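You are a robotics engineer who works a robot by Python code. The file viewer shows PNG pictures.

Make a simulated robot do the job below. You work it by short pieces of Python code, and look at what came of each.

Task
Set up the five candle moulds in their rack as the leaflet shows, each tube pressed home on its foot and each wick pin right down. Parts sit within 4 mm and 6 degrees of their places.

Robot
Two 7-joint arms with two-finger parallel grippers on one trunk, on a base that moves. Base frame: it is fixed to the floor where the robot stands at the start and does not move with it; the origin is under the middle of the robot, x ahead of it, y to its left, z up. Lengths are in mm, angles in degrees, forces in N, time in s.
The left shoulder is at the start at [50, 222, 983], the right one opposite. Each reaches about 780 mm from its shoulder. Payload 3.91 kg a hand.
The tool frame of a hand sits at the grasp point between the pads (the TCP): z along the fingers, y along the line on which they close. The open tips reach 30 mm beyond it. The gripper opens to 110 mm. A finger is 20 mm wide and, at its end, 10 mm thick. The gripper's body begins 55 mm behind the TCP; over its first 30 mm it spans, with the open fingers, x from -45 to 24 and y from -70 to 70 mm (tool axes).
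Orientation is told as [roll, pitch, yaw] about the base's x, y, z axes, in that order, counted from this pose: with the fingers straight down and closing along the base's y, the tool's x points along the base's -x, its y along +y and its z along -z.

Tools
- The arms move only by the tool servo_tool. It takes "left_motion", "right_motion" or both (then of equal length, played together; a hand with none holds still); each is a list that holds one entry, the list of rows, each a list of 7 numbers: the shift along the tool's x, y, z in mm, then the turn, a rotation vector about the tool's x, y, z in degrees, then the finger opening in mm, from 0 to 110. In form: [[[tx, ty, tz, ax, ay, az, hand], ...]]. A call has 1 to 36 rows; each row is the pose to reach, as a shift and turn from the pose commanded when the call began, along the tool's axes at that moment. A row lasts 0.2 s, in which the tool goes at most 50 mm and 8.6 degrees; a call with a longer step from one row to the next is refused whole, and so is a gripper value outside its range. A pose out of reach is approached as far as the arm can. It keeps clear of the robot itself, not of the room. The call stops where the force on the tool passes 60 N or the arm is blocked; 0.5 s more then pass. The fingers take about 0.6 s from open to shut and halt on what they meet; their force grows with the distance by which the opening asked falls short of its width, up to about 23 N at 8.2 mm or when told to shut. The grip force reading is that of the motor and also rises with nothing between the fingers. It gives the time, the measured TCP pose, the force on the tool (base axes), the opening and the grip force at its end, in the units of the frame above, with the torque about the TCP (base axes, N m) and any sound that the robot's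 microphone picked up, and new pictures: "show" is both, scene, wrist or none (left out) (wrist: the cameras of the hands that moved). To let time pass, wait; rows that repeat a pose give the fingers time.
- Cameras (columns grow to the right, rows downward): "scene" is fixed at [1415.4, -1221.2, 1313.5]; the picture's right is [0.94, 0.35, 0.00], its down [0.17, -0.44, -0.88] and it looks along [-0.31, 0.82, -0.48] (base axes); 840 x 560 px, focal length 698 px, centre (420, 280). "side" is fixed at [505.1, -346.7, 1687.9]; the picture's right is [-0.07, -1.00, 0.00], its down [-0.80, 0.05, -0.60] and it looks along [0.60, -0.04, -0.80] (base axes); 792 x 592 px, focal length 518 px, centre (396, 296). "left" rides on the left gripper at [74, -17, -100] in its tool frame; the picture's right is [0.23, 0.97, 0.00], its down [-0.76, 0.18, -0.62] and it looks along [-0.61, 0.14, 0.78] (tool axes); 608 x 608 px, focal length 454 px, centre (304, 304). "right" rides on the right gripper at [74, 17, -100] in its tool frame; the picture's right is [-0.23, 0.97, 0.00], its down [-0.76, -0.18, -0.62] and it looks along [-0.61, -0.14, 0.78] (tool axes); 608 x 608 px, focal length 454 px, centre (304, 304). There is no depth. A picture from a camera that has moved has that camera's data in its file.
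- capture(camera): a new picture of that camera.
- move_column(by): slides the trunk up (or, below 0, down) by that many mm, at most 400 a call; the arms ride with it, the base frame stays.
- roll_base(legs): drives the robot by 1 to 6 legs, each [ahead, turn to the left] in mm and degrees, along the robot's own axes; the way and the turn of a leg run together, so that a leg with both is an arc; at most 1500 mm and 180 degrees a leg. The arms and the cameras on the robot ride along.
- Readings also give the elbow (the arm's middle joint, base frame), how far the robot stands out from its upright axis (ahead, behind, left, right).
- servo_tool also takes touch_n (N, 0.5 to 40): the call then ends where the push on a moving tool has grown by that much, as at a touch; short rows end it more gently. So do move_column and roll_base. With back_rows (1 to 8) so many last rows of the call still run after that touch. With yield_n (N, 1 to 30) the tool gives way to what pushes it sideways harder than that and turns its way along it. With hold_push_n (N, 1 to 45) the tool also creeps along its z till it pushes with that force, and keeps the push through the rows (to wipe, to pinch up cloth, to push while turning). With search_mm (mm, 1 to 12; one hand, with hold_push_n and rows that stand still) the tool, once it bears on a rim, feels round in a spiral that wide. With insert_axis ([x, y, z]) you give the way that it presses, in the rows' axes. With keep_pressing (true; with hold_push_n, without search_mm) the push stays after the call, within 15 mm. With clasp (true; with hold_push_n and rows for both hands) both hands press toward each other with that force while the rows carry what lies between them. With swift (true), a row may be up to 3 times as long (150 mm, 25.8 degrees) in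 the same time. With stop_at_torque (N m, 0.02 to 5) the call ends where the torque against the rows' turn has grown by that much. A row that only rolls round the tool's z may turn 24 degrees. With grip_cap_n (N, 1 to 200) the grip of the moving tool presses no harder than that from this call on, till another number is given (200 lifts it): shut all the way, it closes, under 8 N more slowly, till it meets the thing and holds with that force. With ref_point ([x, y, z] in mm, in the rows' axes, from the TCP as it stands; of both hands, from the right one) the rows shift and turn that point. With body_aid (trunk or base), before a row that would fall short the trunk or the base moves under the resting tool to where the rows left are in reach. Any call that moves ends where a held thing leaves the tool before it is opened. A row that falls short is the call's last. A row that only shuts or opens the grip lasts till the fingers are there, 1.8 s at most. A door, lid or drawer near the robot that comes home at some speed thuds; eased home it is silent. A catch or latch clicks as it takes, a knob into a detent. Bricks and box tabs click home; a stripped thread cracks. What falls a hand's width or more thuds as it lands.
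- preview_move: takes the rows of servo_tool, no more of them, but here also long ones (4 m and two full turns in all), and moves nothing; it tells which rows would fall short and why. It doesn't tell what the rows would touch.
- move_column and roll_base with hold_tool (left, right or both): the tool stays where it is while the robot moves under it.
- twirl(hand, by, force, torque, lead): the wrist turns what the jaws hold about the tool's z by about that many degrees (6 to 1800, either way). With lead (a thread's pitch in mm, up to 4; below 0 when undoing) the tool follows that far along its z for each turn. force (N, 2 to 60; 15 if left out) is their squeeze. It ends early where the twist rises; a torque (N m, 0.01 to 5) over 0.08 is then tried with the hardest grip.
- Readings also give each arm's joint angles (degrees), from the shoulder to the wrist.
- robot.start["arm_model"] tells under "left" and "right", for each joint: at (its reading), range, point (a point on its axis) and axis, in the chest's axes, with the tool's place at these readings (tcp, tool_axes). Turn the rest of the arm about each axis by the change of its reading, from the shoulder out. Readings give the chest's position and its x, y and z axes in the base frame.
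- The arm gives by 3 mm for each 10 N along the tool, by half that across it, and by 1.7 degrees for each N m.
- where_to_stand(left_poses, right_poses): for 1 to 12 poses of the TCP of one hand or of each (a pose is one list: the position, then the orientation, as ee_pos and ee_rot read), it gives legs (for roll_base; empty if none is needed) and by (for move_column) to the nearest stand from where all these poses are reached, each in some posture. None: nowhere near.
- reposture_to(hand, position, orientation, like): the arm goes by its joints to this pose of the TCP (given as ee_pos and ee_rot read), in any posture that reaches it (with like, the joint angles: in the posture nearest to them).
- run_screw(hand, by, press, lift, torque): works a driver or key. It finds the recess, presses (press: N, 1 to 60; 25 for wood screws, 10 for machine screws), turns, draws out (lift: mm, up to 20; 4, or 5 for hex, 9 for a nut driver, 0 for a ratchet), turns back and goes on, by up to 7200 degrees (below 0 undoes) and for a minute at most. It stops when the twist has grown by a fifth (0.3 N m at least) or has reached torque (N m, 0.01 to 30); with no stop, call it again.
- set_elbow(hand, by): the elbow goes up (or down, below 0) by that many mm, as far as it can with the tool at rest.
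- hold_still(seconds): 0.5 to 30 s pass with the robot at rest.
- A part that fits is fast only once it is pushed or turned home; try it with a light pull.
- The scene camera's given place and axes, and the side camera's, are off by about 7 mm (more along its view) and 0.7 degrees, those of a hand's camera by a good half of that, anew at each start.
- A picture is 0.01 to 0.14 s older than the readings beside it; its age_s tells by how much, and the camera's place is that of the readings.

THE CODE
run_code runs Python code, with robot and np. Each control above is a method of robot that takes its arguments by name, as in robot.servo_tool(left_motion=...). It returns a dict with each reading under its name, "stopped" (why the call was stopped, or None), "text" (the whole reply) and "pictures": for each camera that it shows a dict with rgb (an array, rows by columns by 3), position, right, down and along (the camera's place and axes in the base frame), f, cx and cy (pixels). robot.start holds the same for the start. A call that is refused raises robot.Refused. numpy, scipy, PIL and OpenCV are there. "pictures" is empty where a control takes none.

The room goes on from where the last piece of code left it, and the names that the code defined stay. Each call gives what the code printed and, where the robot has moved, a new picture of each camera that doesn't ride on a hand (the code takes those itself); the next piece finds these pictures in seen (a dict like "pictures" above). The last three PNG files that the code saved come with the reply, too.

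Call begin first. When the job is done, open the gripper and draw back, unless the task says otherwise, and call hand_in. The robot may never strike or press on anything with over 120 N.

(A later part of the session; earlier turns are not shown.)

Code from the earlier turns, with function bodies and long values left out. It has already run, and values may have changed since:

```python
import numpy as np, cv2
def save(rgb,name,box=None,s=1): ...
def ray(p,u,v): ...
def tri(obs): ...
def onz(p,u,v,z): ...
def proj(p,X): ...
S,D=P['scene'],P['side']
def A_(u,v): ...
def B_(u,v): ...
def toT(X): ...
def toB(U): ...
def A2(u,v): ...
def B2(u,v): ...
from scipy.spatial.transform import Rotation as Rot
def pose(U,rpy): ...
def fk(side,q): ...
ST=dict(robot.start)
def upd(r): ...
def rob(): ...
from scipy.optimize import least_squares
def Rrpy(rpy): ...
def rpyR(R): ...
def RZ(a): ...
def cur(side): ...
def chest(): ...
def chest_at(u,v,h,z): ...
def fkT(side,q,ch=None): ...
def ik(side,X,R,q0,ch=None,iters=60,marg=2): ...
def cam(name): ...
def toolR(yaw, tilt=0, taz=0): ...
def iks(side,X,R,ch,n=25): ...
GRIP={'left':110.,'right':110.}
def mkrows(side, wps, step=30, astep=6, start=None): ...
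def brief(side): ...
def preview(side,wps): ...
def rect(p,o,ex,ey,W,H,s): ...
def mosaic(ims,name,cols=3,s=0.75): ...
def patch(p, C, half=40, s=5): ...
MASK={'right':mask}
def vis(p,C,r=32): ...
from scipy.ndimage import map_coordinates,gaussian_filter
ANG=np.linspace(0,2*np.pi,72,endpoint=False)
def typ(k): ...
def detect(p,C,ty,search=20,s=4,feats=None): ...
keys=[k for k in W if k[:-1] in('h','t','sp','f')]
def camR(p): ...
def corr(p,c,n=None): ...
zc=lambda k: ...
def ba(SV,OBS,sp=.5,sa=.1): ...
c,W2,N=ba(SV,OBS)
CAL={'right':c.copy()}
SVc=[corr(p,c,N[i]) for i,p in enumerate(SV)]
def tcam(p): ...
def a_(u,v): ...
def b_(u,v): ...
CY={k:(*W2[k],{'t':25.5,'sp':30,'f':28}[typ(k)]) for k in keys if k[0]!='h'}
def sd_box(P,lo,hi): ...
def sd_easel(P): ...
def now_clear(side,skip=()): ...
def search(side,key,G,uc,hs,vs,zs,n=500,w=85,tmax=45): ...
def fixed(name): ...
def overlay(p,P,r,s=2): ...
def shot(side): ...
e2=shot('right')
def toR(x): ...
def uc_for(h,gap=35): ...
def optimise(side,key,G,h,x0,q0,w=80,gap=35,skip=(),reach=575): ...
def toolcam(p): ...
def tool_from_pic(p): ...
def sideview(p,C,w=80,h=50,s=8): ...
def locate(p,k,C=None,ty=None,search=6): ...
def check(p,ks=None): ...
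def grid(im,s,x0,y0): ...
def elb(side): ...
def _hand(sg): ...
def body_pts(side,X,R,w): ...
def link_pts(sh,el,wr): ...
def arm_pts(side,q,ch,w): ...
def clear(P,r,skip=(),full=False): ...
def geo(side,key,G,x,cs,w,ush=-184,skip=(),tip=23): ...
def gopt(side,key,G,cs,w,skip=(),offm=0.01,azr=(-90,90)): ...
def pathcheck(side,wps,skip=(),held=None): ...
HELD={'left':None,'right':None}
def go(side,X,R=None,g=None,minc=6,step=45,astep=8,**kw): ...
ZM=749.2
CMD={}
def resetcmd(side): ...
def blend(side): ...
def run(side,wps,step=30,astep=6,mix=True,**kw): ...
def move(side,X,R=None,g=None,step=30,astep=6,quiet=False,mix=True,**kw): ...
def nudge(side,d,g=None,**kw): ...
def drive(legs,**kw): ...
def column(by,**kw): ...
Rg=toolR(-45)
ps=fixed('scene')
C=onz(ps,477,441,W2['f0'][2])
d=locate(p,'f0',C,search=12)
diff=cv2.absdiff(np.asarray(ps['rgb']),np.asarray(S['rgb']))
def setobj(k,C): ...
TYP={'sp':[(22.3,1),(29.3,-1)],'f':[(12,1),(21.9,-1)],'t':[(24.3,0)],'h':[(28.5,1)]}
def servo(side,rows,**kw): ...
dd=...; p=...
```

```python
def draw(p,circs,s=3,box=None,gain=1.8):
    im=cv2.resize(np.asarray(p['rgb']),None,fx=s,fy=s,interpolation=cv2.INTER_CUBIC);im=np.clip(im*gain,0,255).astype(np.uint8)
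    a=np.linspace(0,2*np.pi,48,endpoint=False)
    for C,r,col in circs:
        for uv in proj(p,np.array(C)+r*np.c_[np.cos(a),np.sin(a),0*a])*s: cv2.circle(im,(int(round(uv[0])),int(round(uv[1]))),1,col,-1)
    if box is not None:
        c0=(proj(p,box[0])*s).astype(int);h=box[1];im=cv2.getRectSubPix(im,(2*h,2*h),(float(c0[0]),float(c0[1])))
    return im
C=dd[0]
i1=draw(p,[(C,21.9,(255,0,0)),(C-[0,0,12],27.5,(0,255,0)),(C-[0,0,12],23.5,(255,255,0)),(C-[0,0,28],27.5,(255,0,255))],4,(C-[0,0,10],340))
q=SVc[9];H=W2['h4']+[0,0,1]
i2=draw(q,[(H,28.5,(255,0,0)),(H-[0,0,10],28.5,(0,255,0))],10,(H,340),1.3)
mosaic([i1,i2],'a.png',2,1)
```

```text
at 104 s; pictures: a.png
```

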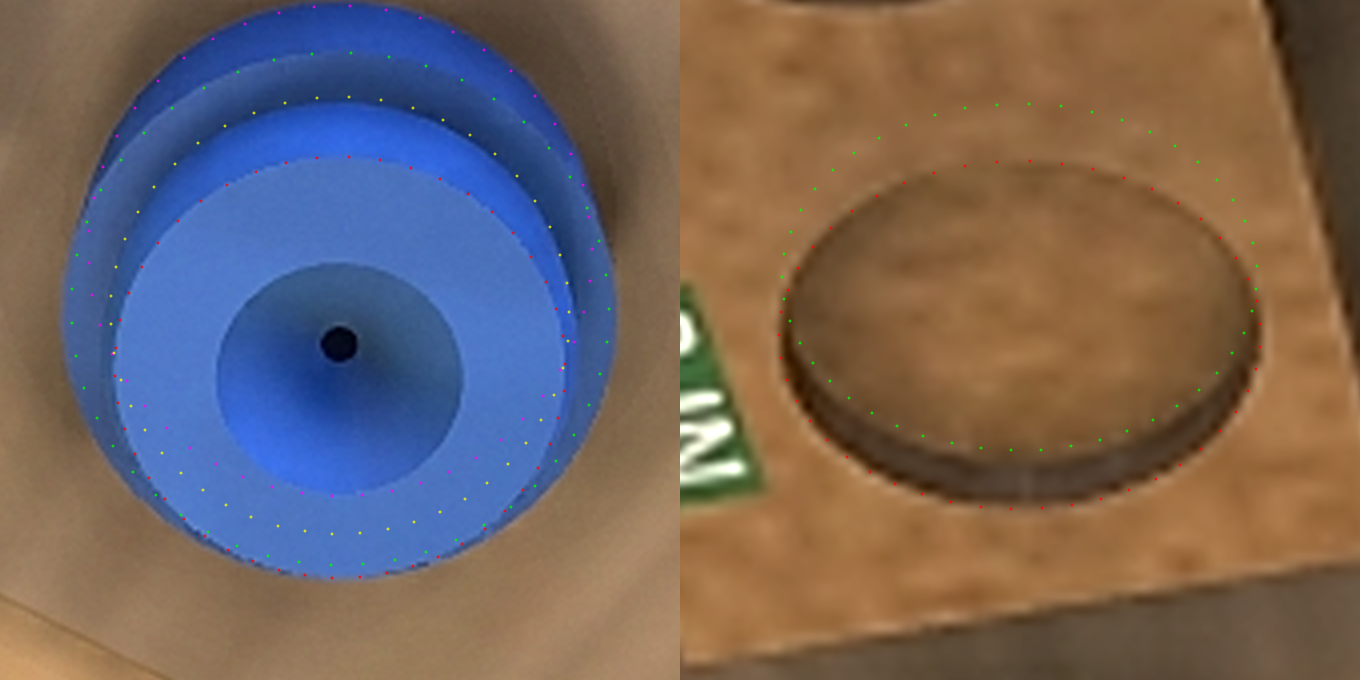

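```python
def mkmask(w):
    m=np.zeros((608,608),np.uint8);tc=toolcam(e2)
    cv2.fillPoly(m,[np.array([[0,446],[608,358],[608,608],[0,608]])],1)
    for sg in(-1,1):
        for z0,z1,th in((0,29,11),(-50,3,16.5)):
            Pc=np.array([(x,sg*(w/2-.5+y),z) for x in(-10.5,12) for y in(0,th) for z in(z0,z1)])
            cv2.fillConvexPoly(m,cv2.convexHull(np.round(proj(tc,Pc)).astype(np.int32)),1)
    return m
def shot(side):
    p=cam(side);p['tool']=cur(side);p['side']=side;p['w']=ST[side+'_width'];p['rob']=rob();p['raw']=dict(p)
    if side=='right':MASK['right']=mkmask(p['w'])
    return corr(p,CAL[side]) if side in CAL else p
RAD={'sp':29.3,'f':21.9,'t':24.3,'h':28.5}
def loc3(p,C,ty,search=6):
    # centre with its height found from the known radius
    C=np.array(C,float);d=detect(p,C,ty,search=search)
    if d is None:return None
    C2=p['position']+(d[0]-p['position'])*RAD[ty]/d[1][-1]
    return C2,d[2]
def intool(p,C):
    X,R=tool_from_pic(p);return R.T@(C-X)
def grip(side,g,n=1,**kw):
    X,R=CMD[side][:2];r=run(side,[(X,R,g)]*n,mix=False,**kw);print('grip: width',ST[side+'_width'],'force',ST[side+'_finger_force']);return r
def aim(side,k,ty=None,search=8):
    p=shot(side);d=detect(p,W2[k],ty or typ(k),search=search)
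    if d is None or d[2]<.6: save(p['rgb'],'a.png',s=1.3);raise RuntimeError('not found '+k)
    Xp,_=tool_from_pic(p);print('  ',k,'seen off map by',(d[0]-W2[k])[:2],'r',d[1],'q',round(d[2],2))
    return d[0]-Xp,p
rel,p=aim('right','f0')
X=CMD['right'][0].copy();X[:2]+=rel[:2];X[2]=ZM+39.5
SKIP={'f0'}
go('right',X+[0,0,15],Rg,g=80,mix=False);go('right',X,Rg,step=5,mix=False)
grip('right',0)
nudge('right',(0,0,50),step=15)
p=shot('right');Xp,Rp=tool_from_pic(p);C,ql=loc3(p,Xp+[0,0,-11.3],'f');print('in tool',intool(p,C),ql)
im=np.asarray(p['rgb']).copy();im[MASK['right']>0]//=2;save(im,'a.png',s=1.5)
```

```text
f0 seen off map by [-1.   -0.43] r [12.03 21.94] q 0.92
right X[  87.33 -274.29  803.3 ] z[  -0.25   -0.25 -100.  ] yaw-45.3 F[-0.48 -0.24  0.4 ] w79.8 g0.0 q[  21.   89.  -66.  104. -106.   47.  -48.] chz1213.3
right X[  86.34 -273.15  787.1 ] z[  -0.25   -0.25 -100.  ] yaw-45.3 F[ 0.12 -0.77  0.3 ] w79.8 g0.0 q[  20.   86.  -66.  102. -107.   46.  -48.] chz1213.3
grip: width 53.9 force 23.1
right X[  87.44 -274.93  835.6 ] z[  -0.12   -0.12 -100.  ] yaw-45.3 F[-0.44  0.26 -0.2 ] w53.9 g23.1 q[  22.   94.  -64.  109. -102.   49.  -49.] chz1213.3
in tool [-1.95 -0.6  10.46] 0.5555555555555556
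at 108 s; pictures: scene, side, a.png
```

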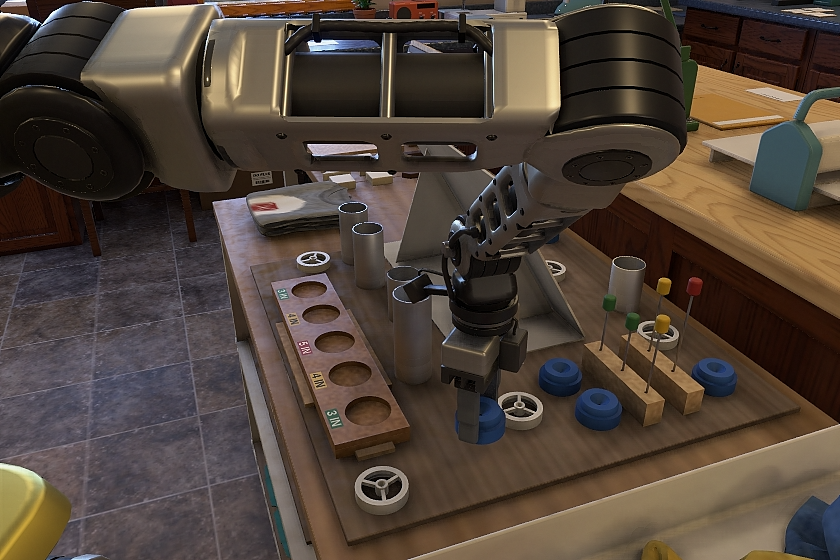

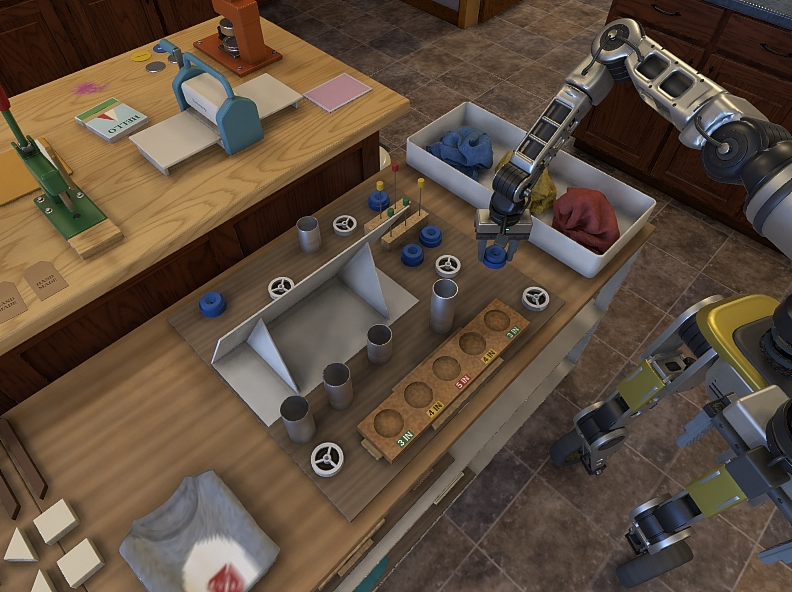

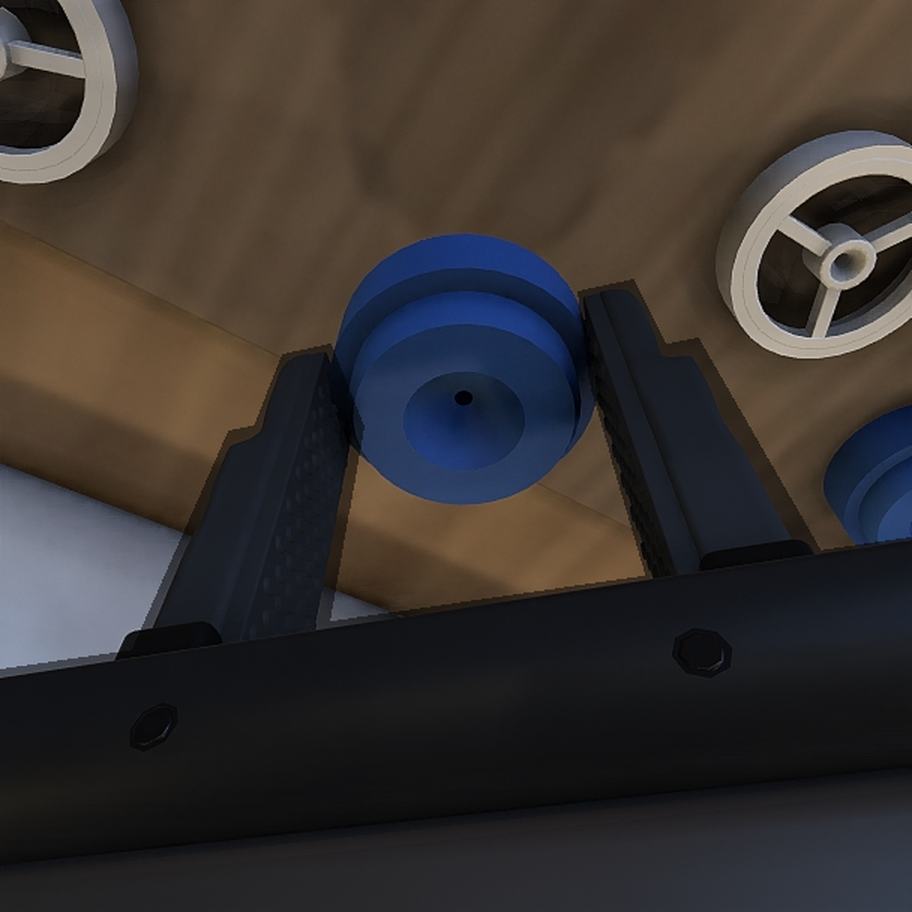

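```python
def detect(p,C,ty,search=20,s=4,feats=None,ax=None):
    # circles in the plane through C (axes ax, default level)
    e1_,e2_=(np.array([1.,0,0]),np.array([0,1.,0])) if ax is None else ax
    half=36+search;o0=np.array(C)+half*(e1_+e2_)
    im=rect(p,o0,-e2_,-e1_,2*half,2*half,s).astype(np.float32)
    G=[gaussian_filter(np.log(im[...,i]+15),.35*s) for i in range(3)];g=.3*G[0]+.55*G[1]+.15*G[2]
    if p['side'] in MASK: mk=rect(dict(p,rgb=(1-MASK[p['side']])*255),o0,-e2_,-e1_,2*half,2*half,s)>250
    else: mk=np.ones(g.shape,bool)
    def samp(I,du,dv,o=1): return map_coordinates(I,[(half-du)*s,(half-dv)*s],order=o,mode='nearest')
    def resp(cu,cv_,r,k):
        f=lambda rr,I=g:samp(I,cu+rr*np.cos(ANG),cv_+rr*np.sin(ANG))
        if k==0:return f(r)-0.5*(f(r-1.6)+f(r+1.6))
        if k==2:return np.sqrt(sum((f(r+.6,I)-f(r-.6,I))**2 for I in G)/3)
        return k*(f(r+.6)-f(r-.6))
    fe=feats or TYP[ty]
    gs=np.arange(-search,search+.1,.5 if search<9 else .75);U,V=np.meshgrid(gs,gs,indexing='ij')
    best=None
    for m in(.97,.985,1,1.015,1.03):
        sc=sum(np.clip(resp(U[...,None],V[...,None],r*m,k),-.05,.15).mean(-1) for r,k in fe)
        i=np.unravel_index(np.argmax(sc),sc.shape)
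        if best is None or sc[i]>best[0]:best=(sc[i],np.array([U[i],V[i]]),m)
    c=best[1];rs=[r*best[2] for r,k in fe]
    for it in range(3):
        E=[]
        for j,(r,k) in enumerate(fe):
            dr=np.arange(-1.2,1.21,.05) if it==0 else np.arange(-.9,.91,.05)
            Rr=resp(c[0],c[1],(rs[j]+dr)[:,None],k);b=Rr.argmax(0)
            wgt=np.maximum(Rr-.7*Rr.max(0),0)+1e-12;rr=rs[j]+(wgt*dr[:,None]).sum(0)/wgt.sum(0)
            Pp=c+rr[:,None]*np.c_[np.cos(ANG),np.sin(ANG)]
            ok=(Rr.max(0)>.03)&(b>0)&(b<len(dr)-1)&(samp(mk.astype(float),Pp[:,0],Pp[:,1],0)>.5)
            E.append(Pp[ok])
        if min(len(e) for e in E)<10:return None
        fun=lambda x:np.concatenate([np.linalg.norm(e-x[:2],axis=1)-x[2+j] for j,e in enumerate(E)])
        o=least_squares(fun,np.r_[c,rs],loss='cauchy',f_scale=.15);c=o.x[:2];rs=list(o.x[2:])
    inl=(np.abs(o.fun)<.3).sum()/(72*len(fe))
    return np.array(C)+c[0]*e1_+c[1]*e2_,np.array(rs),inl
TYP['f']=[(12,2),(21.9,2)]
C,ql=loc3(p,Xp+[0,0,-11.3],'f');IN=intool(p,C);print('in tool',IN,ql)
def heldcyl(r,z0,z1):
    a=np.linspace(0,2*np.pi,12,endpoint=False)
    P=np.array([((r-3)*np.cos(t),(r-3)*np.sin(t),z) for t in a for z in np.linspace(z0+3,z1-3,max(2,int((z1-z0)/10)))]);return P,np.full(len(P),3.)
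HELD['right']=heldcyl(28,11,40);del CY['f0']
go('right',(-10,-200,880),Rg)
H=W2['h2'];go('right',(H[0]+12,H[1]-12,900),Rg)
p=shot('right');check(p);save(p['rgb'],'a.png',s=1.3)
go('right',(H[0],H[1],830),Rg)
p=shot('right');check(p);save(p['rgb'],'b.png',s=1.3)
```

```text
in tool [-1.7  -0.54 10.09] 0.875
right X[ -10.29 -197.97  878.9 ] z[  -0.12   -0.12 -100.  ] yaw-45.3 F[-0.09  0.35 -0.9 ] w53.9 g23.1 q[  28.   82.  -56.  125. -113.   71.  -26.] chz1213.3
right X[  0.65 -14.84 899.5 ] z[  -0.     -0.25 -100.  ] yaw-45.3 F[0.35 0.09 0.6 ] w53.9 g23.1 q[  51.   47.  -58.   91. -115.   92.  -33.] chz1217.9
    h2 off [-0.15 -0.3 ] r [28.53] 0.83
right X[-12.78  -3.   827.2 ] z[  -0.      0.25 -100.  ] yaw-44.8 F[-0.17 -0.65  0.6 ] w53.9 g23.3 q[  47.   42.  -62.   83. -120.   83.  -35.] chz1217.9
at 111 s; pictures: scene, side, a.png, b.png
```

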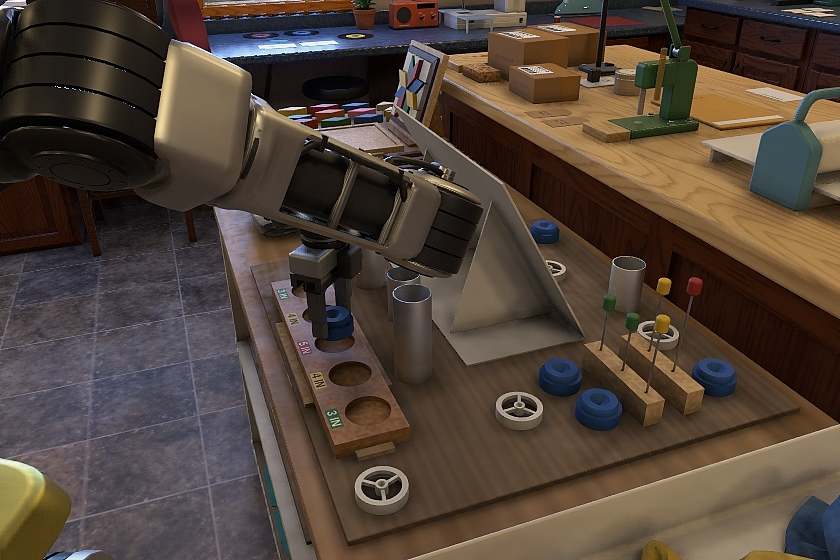

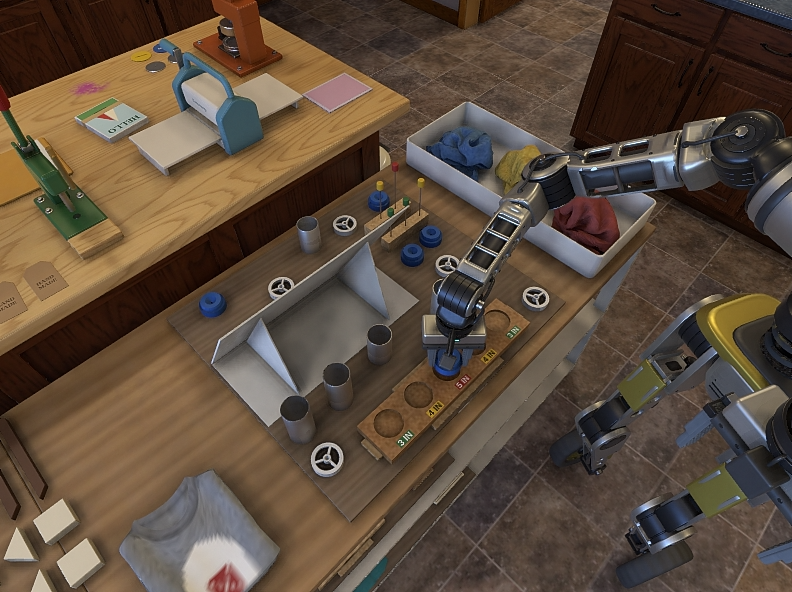

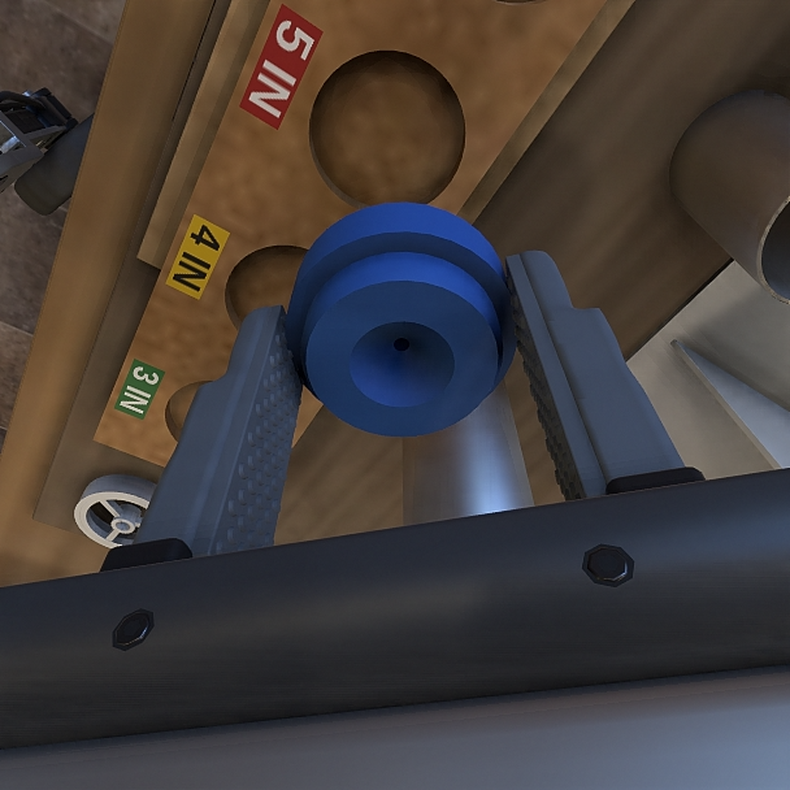

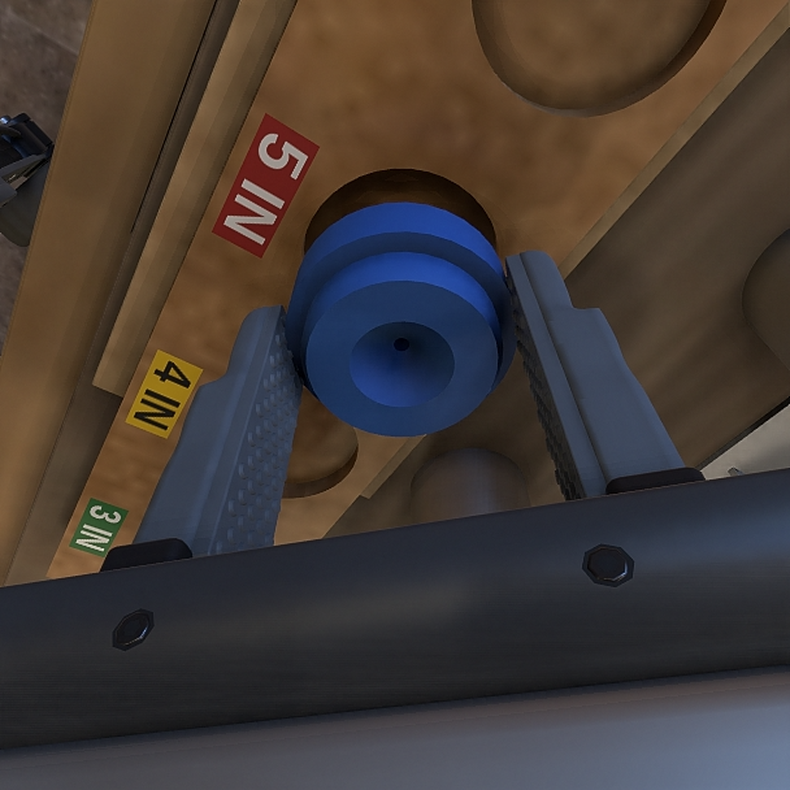

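```python
def heldmask(p,cyls):
    # cyls: (centre in tool, radius, axis in tool) circles whose hull is hidden
    m=MASK['right'].copy();tc=toolcam(p);a=np.linspace(0,2*np.pi,36,endpoint=False);Pc=[]
    for C,r in cyls:Pc.append(np.array(C)+r*np.c_[np.cos(a),np.sin(a),0*a])
    if Pc:cv2.fillConvexPoly(m,cv2.convexHull(np.round(proj(tc,np.vstack(Pc))).astype(np.int32)),1)
    return m
def register(p,circs,mask,rng_=3.,show=None):
    # shift of the camera that puts known level circles on the picture's edges
    im=np.asarray(p['rgb']).astype(np.float32);G=[gaussian_filter(np.log(im[...,i]+15),.8) for i in range(3)];g=.3*G[0]+.55*G[1]+.15*G[2]
    a=np.linspace(0,2*np.pi,120,endpoint=False);n=np.c_[np.cos(a),np.sin(a),0*a]
    Pm=np.vstack([np.array(C)+r*n for C,r,k in circs]);Nm=np.vstack([n]*len(circs));K=np.repeat([k for _,_,k in circs],120)
    ok=((Pm-p['position'])@p['along']>30);Pm,Nm,K=Pm[ok],Nm[ok],K[ok]
    uv=proj(p,Pm);ok=(uv>8).all(1)&(uv<600).all(1);md=cv2.dilate(mask,np.ones((7,7),np.uint8))
    ok[ok]=md[uv[ok,1].astype(int),uv[ok,0].astype(int)]==0;Pm,Nm,K=Pm[ok],Nm[ok],K[ok]
    if len(Pm)<20:return None
    def sm(I,X):
        uv=proj(p,X)-.5;return map_coordinates(I,[uv[...,1],uv[...,0]],order=1,mode='nearest')
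    def resp(X):
        e=np.sqrt(sum((sm(I,X+.5*Nm)-sm(I,X-.5*Nm))**2 for I in G)/3)
        s_=sm(g,X+.5*Nm)-sm(g,X-.5*Nm);rd=sm(g,X)-.5*(sm(g,X+1.6*Nm)+sm(g,X-1.6*Nm))
        return np.where(K==2,e,np.where(K==0,rd,K*s_))
    gs=np.arange(-rng_,rng_+.01,.4);Dg=np.array([(x,y,0) for x in gs for y in gs])
    sc=np.clip(resp(Pm+Dg[:,None]),-.05,.2).mean(1);d=Dg[sc.argmax()].copy()
    for it in range(2):
        dr=np.arange(-1,1.01,.05);Rr=resp(Pm+d+dr[:,None,None]*Nm);b=Rr.argmax(0)
        wg=np.maximum(Rr-.7*Rr.max(0),0)+1e-12;e=(wg*dr[:,None]).sum(0)/wg.sum(0);good=(Rr.max(0)>.04)&(b>0)&(b<len(dr)-1)
        if good.sum()<15:return None
        V=Pm-p['position'];J=np.c_[Nm[:,:2],-(V[:,:2]*Nm[:,:2]).sum(1)/V[:,2]][good]
        o=least_squares(lambda x:np.r_[(J@x-e[good])/.2/2,(x[2]+d[2])/.6],np.zeros(3),loss='cauchy',f_scale=1.);d+=o.x
    if show:
        o_=cv2.resize(np.clip(im*1.5,0,255).astype(np.uint8),None,fx=1.6,fy=1.6,interpolation=cv2.INTER_CUBIC)
        for q,gd in zip(proj(p,Pm+d)*1.6,good):cv2.circle(o_,(int(q[0]),int(q[1])),1,(0,255,0) if gd else (255,0,0),-1)
        save(o_,show)
    return d,int(good.sum())
POCK=lambda ks:[(W2[k],28.5,1) for k in ks]
def offset_to(target,IN,circs,cyls,show=None):
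    p=shot('right');Xp,Rp=tool_from_pic(p);Xr,Rr=cur('right')
    o=register(p,circs,heldmask(p,cyls),show=show)
    e_read=np.array(target)-((Xp+Xr)/2+Rp@IN)
    if o is None:print('  no fit; readings',e_read);return e_read
    e=np.array(target)+o[0]-(Xp+Rp@IN);print('  to target: camera',e,'n',o[1],'readings',e_read);return e
cy=[(IN,23),(IN+[0,0,12],29),(IN+[0,0,28],29)];BOT=IN+[0,0,28]
e=offset_to(H,BOT,POCK(['h1','h2','h3']),cy,'a.png')
nudge('right',(e[0],e[1],e[2]+8),step=5)
e=offset_to(H,BOT,POCK(['h1','h2','h3']),cy,'b.png')
```

```text
to target: camera [ -0.63   1.44 -17.77] n 124 readings [  0.56   1.57 -18.7 ]
right X[-10.81  -2.73 818.2 ] z[  -0.12    0.37 -100.  ] yaw-44.9 F[ 0.75  0.54 -0.6 ] w53.9 g23.2 q[  46.   41.  -62.   81. -121.   82.  -36.] chz1217.9
  to target: camera [-1.17  0.5  -8.87] n 127 readings [-1.23  0.74 -9.06]
at 112 s; pictures: scene, side, a.png, b.png
```

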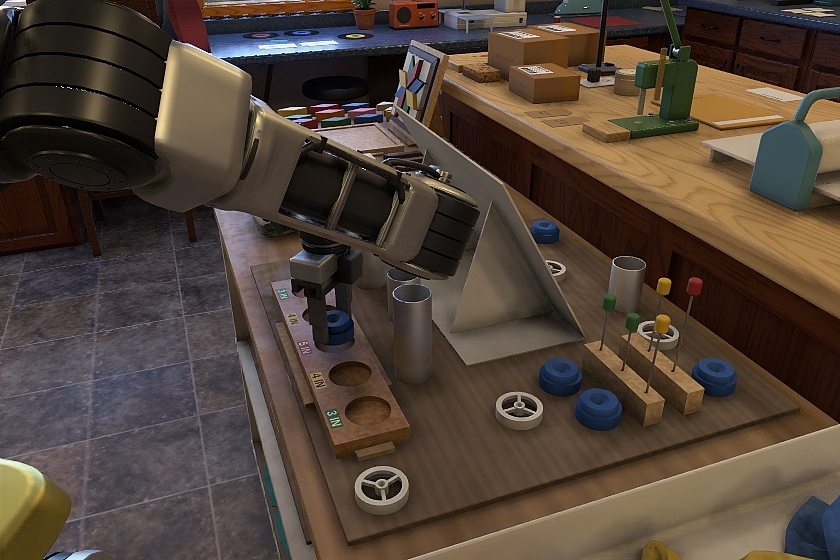

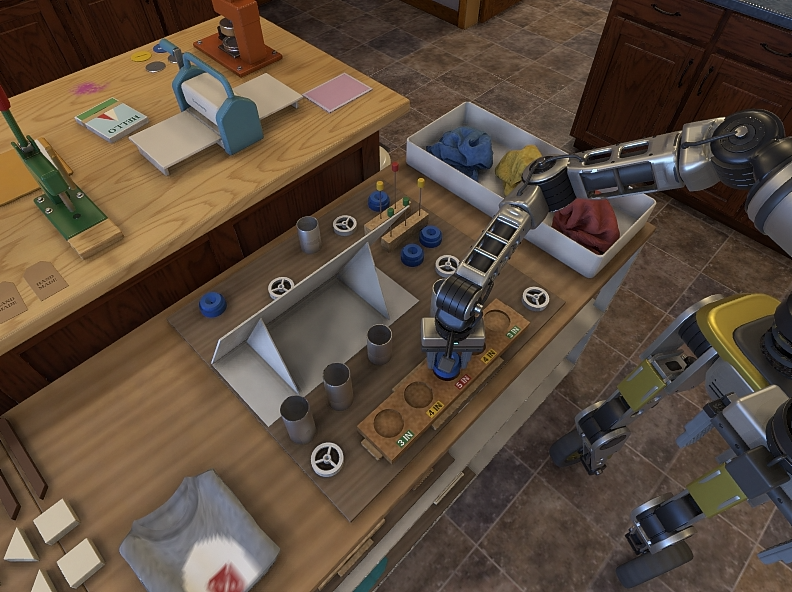

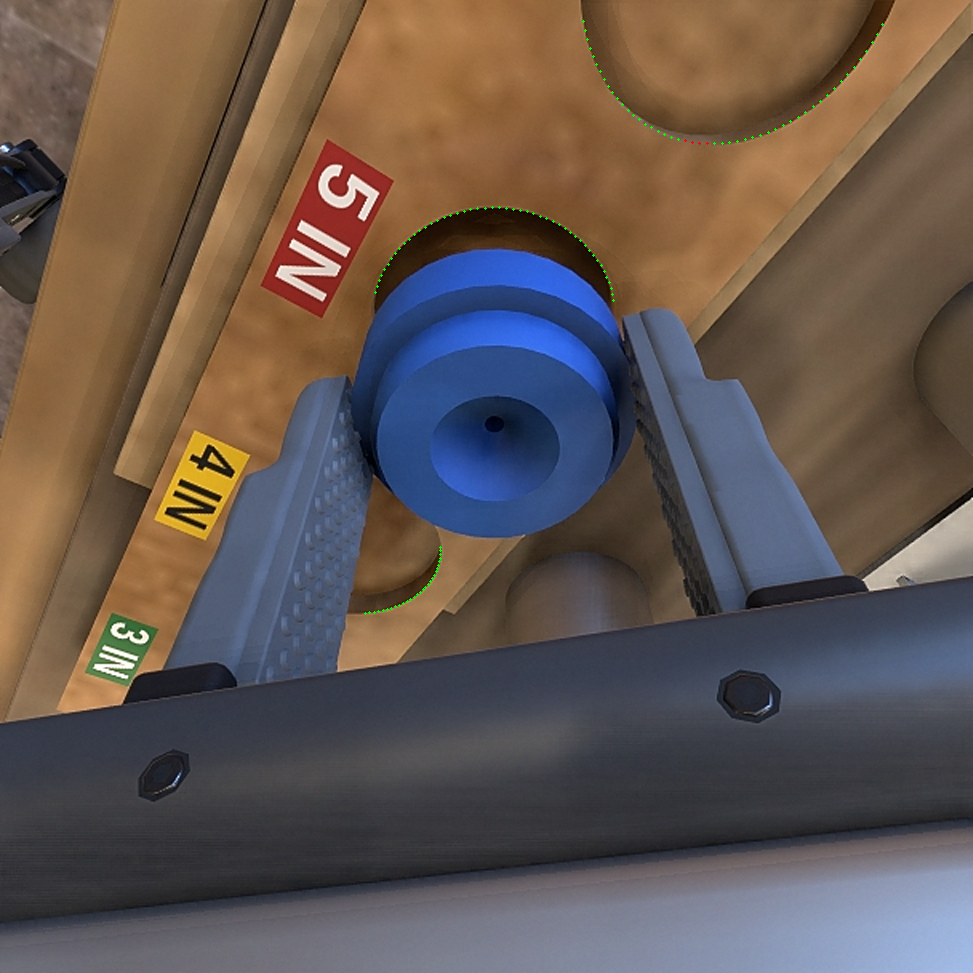

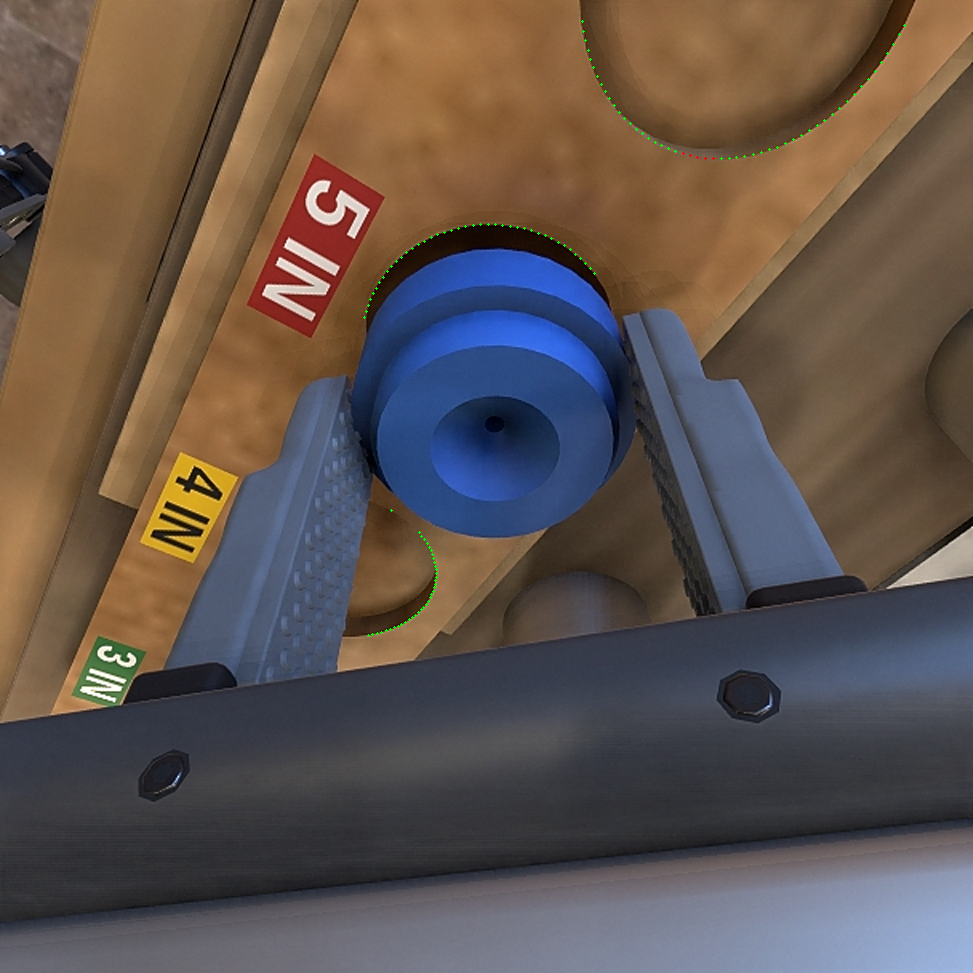

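```python
nudge('right',(e[0],e[1],e[2]+4),step=3)
e=offset_to(H,BOT,POCK(['h1','h2','h3']),cy)
z0=CMD['right'][0][2]
nudge('right',(e[0]*.7,e[1]*.7,-2),step=3,quiet=True)
r=nudge('right',(0,0,e[2]-9),step=1.2,touch_n=5)
e=offset_to(H,BOT,POCK(['h1','h2','h3']),cy,'a.png')
```

```text
right X[-11.27  -2.2  814.8 ] z[   0.12    0.37 -100.  ] yaw-44.8 F[ 0.42  0.03 -0.2 ] w53.9 g22.6 q[  46.   40.  -62.   80. -121.   81.  -36.] chz1217.9
  to target: camera [-0.66  0.14 -4.86] n 109 readings [-0.39 -0.41 -5.4 ]
  !! stopped in row 8 (right hand): the force on the tool changed by as much as was asked; the commanded pose now l {}
right X[-11.71  -0.74 807.5 ] z[  -0.      0.25 -100.  ] yaw-44.9 F[ 0.13 -0.91  0.1 ] w53.9 g22.8 q[  46.   40.  -63.   79. -121.   80.  -36.] chz1217.9
  to target: camera [-0.28  0.03  2.27] n 87 readings [ 0.42 -0.45  1.39]
at 116 s; pictures: scene, side, a.png
```

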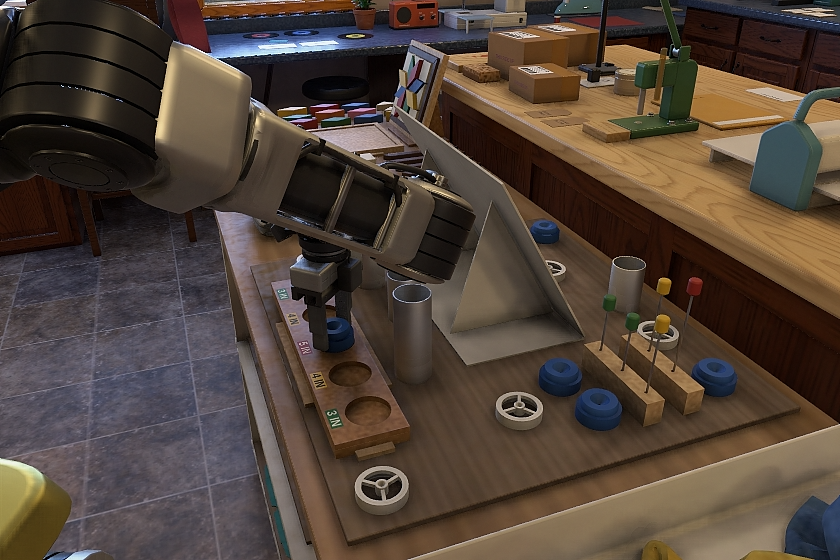

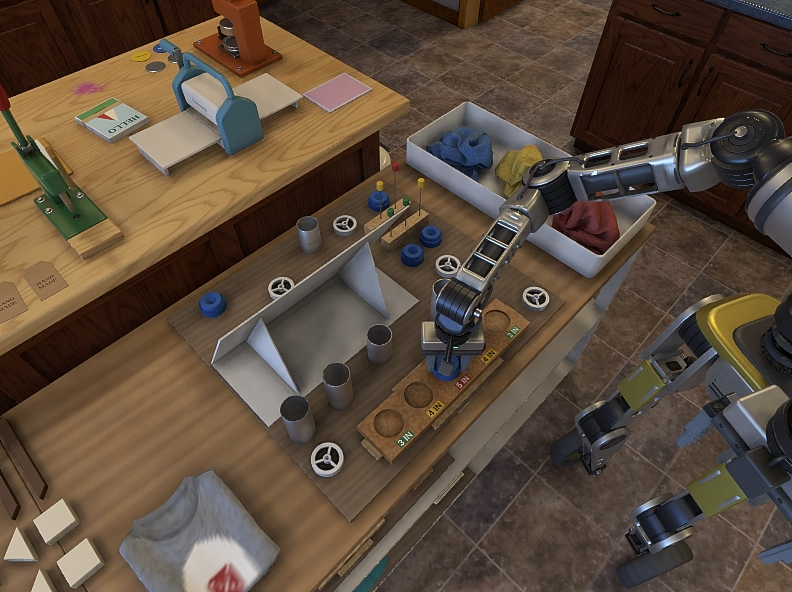

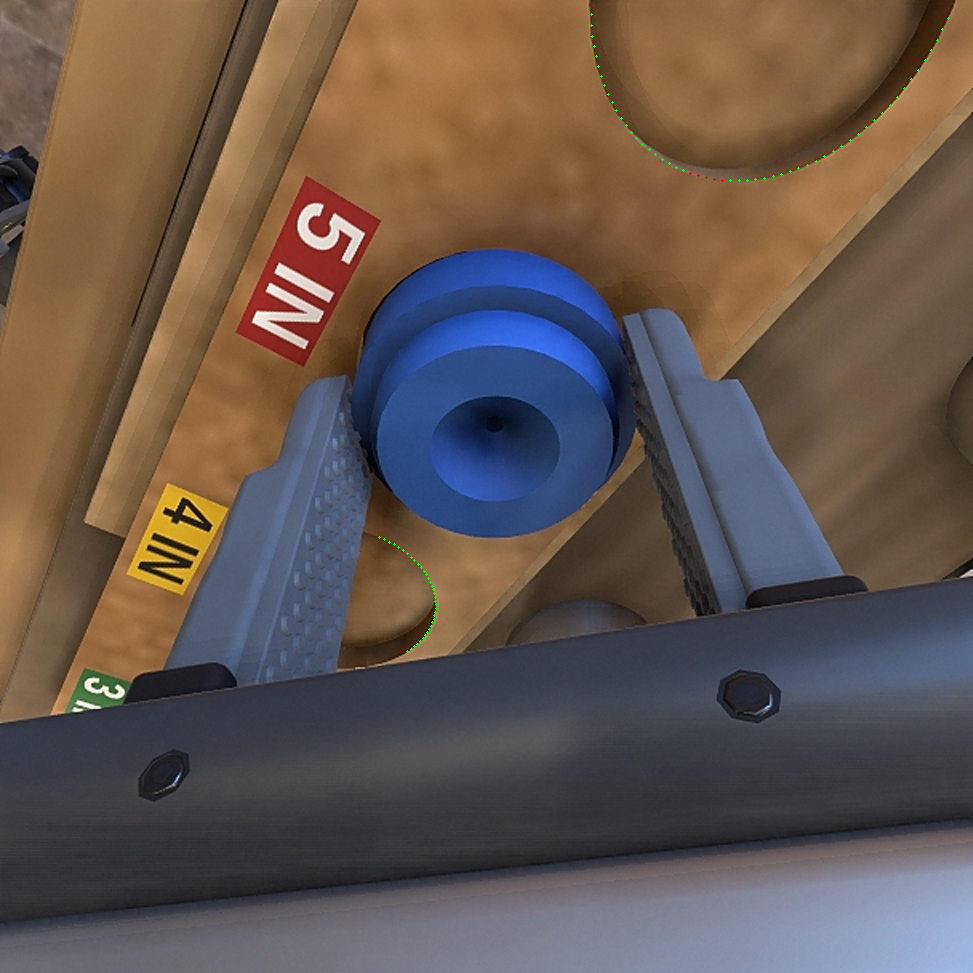

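```python
def search(side,n=10,mm=3,rows=3,**kw):
    X,R=CMD[side][:2]
    r=run(side,[(X,R,GRIP[side])]*rows,hold_push_n=n,search_mm=mm,**kw);print(brief(side));return r
r=search('right',10,3)
e=offset_to(H,BOT,POCK(['h1','h2','h3']),cy,'a.png')
```

```text
!!  {'the right tool went since the first touch': [0.4, 0.0, 0.1]}
right X[-12.21  -0.7  801.  ] z[   0.11    0.38 -100.  ] yaw-42.2 F[-2.15 -3.04  7.1 ] w53.9 g22.6 q[  46.   40.  -64.   78. -121.   79.  -39.] chz1219.1
  to target: camera [-0.85  0.05  8.97] n 75 readings [ 0.02 -0.77  7.83]
at 133 s; pictures: scene, side, a.png
```

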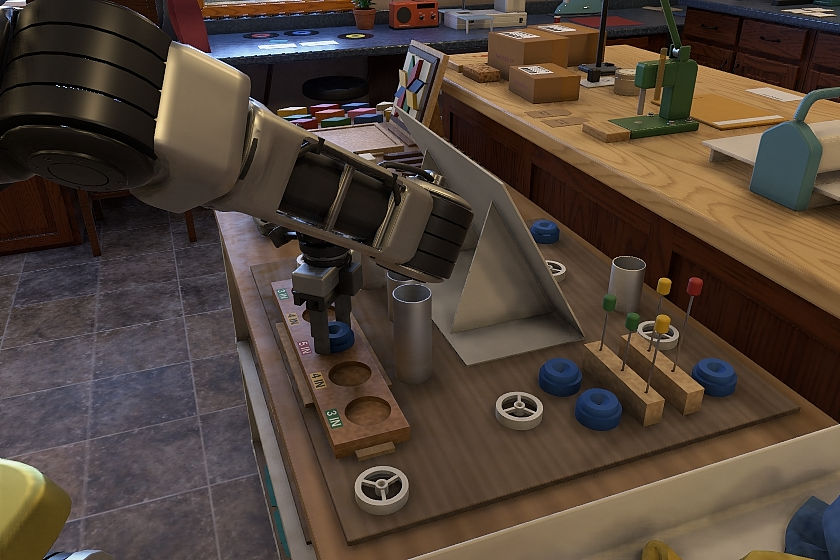

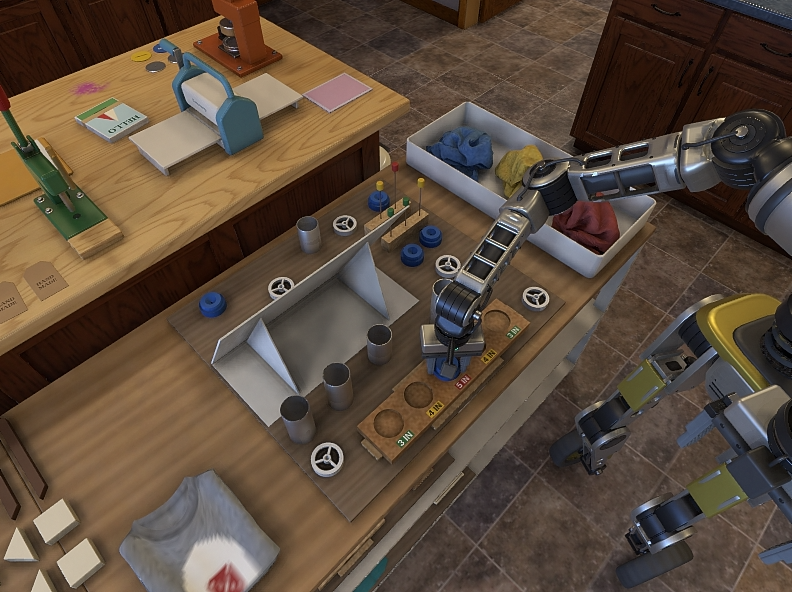

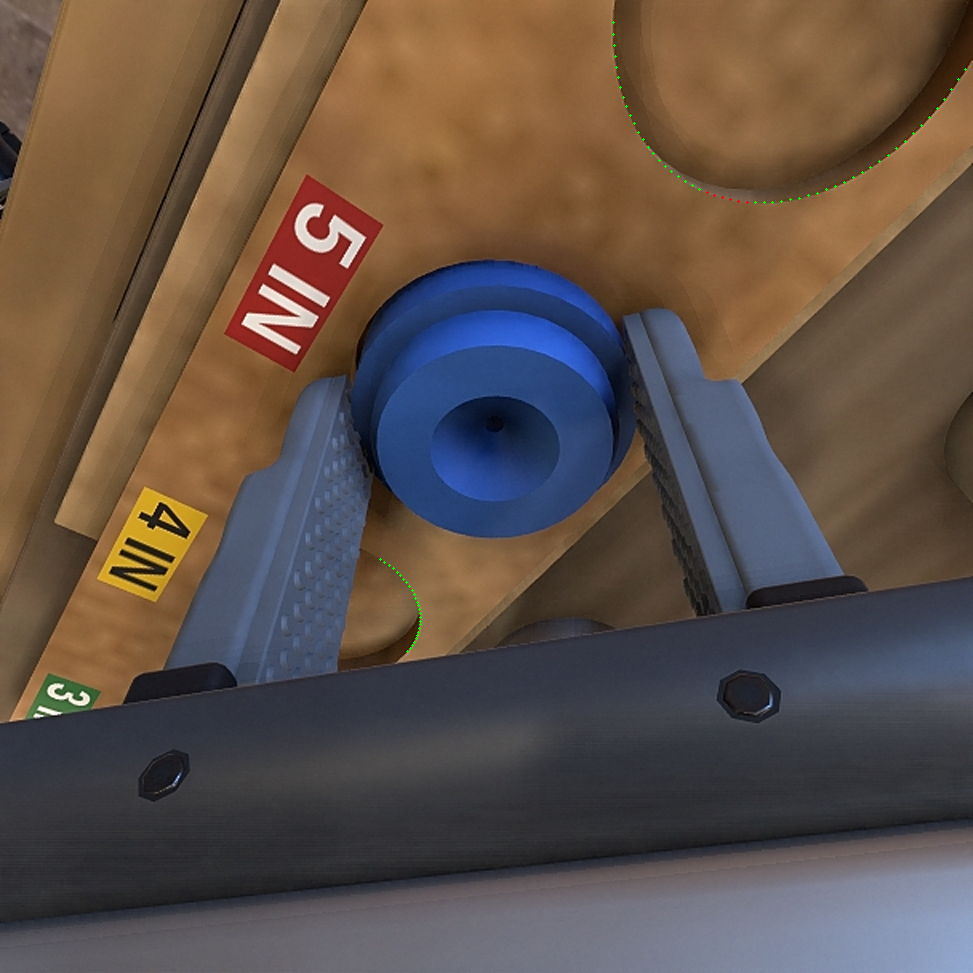

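```python
nudge('right',(0,0,1.5),quiet=True)
grip('right',72);HELD['right']=None
nudge('right',(0,0,40),step=15)
SKIP=set()
go('right',(H[0]+15,H[1]-15,930),Rg,g=90)
ZF=763.2+28.2
p=shot('right');check(p,['h1','h2','h3','h0']);print(loc3(p,(H[0],H[1],ZF),'f'),detect(p,(H[0],H[1],ZF),'f',search=5))
setobj('f0',(H[0],H[1],ZF));save(p['rgb'],'a.png',s=1.3)
def pick_foot(k,Rg,g=78,tipz=9.8):
    global SKIP
    go('right',W2[k]+[0,0,75],Rg,g=90)
    rel,p=aim('right',k)
    X=CMD['right'][0].copy();X[:2]+=rel[:2];X[2]=ZM+30+tipz
    SKIP={k}
    go('right',X+[0,0,32],Rg,g=g,mix=False)
    rel,p=aim('right',k);X[:2]=CMD['right'][0][:2]+rel[:2]
    go('right',X,Rg,step=6,mix=False,minc=3)
    grip('right',0)
    nudge('right',(0,0,50),step=15)
    p=shot('right');Xp,Rp=tool_from_pic(p);C,ql=loc3(p,Xp+[0,0,-11.3],'f');IN=intool(p,C);print('in tool',IN,ql)
    HELD['right']=heldcyl(28,11,40);del CY[k]
    return IN
for yaw in(-60,-45,-30,-15,0):
    for k in('f1','f2'):
        P_,r_=body_pts('right',np.r_[W2[k][:2],ZM+39.5],toolR(yaw),78);print(k,yaw,clear(P_,r_,(k,)))
```

```text
grip: width 71.5 force 0.0
right X[ -9.68  -1.6  839.7 ] z[   0.11    0.38 -100.  ] yaw-42.2 F[ 0.08 -0.21 -0.5 ] w71.5 g0.1 q[  48.   42.  -63.   84. -119.   83.  -37.] chz1218.0
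right X[  4.68 -20.39 926.9 ] z[   0.      0.74 -100.  ] yaw-45.1 F[ 0.04 -0.56 -0.1 ] w89.6 g0.0 q[  54.   50.  -58.   95. -112.   93.  -33.] chz1218.0
    h3 off [-1.04  0.76] r [28.6] 1.0
(array([-10.99,  -2.32, 790.66]), np.float64(0.9375)) (array([-11.08,  -2.18, 791.4 ]), array([11.98, 21.83]), np.float64(0.9375))
f1 -60 (np.float64(-0.9180120240972975), 'easel', np.float64(-0.9180120240972975))
f2 -60 (np.float64(-1.9048773272165818), 'blk1', np.float64(55.819251265328504))
f1 -45 (np.float64(9.983862397053166), 'g1', np.float64(17.34345678853372))
f2 -45 (np.float64(-4.182827316331014), 'g2', np.float64(69.06077320485308))
f1 -30 (np.float64(10.633678007106894), 'f2', np.float64(20.0762633920982))
f2 -30 (np.float64(0.8185269780429341), 'g2', np.float64(87.16424442898996))
f1 -15 (np.float64(2.0714763248596313), 'f2', np.float64(23.807745185218767))
f2 -15 (np.float64(2.0714763248596455), 'f1', np.float64(95.37678883990347))
f1 0 (np.float64(-1.4288401680141192), 'f2', np.float64(22.481627407085682))
f2 0 (np.float64(-1.4288401680141192), 'f1', np.float64(98.27244159887363))
at 136 s; pictures: scene, side, a.png
```

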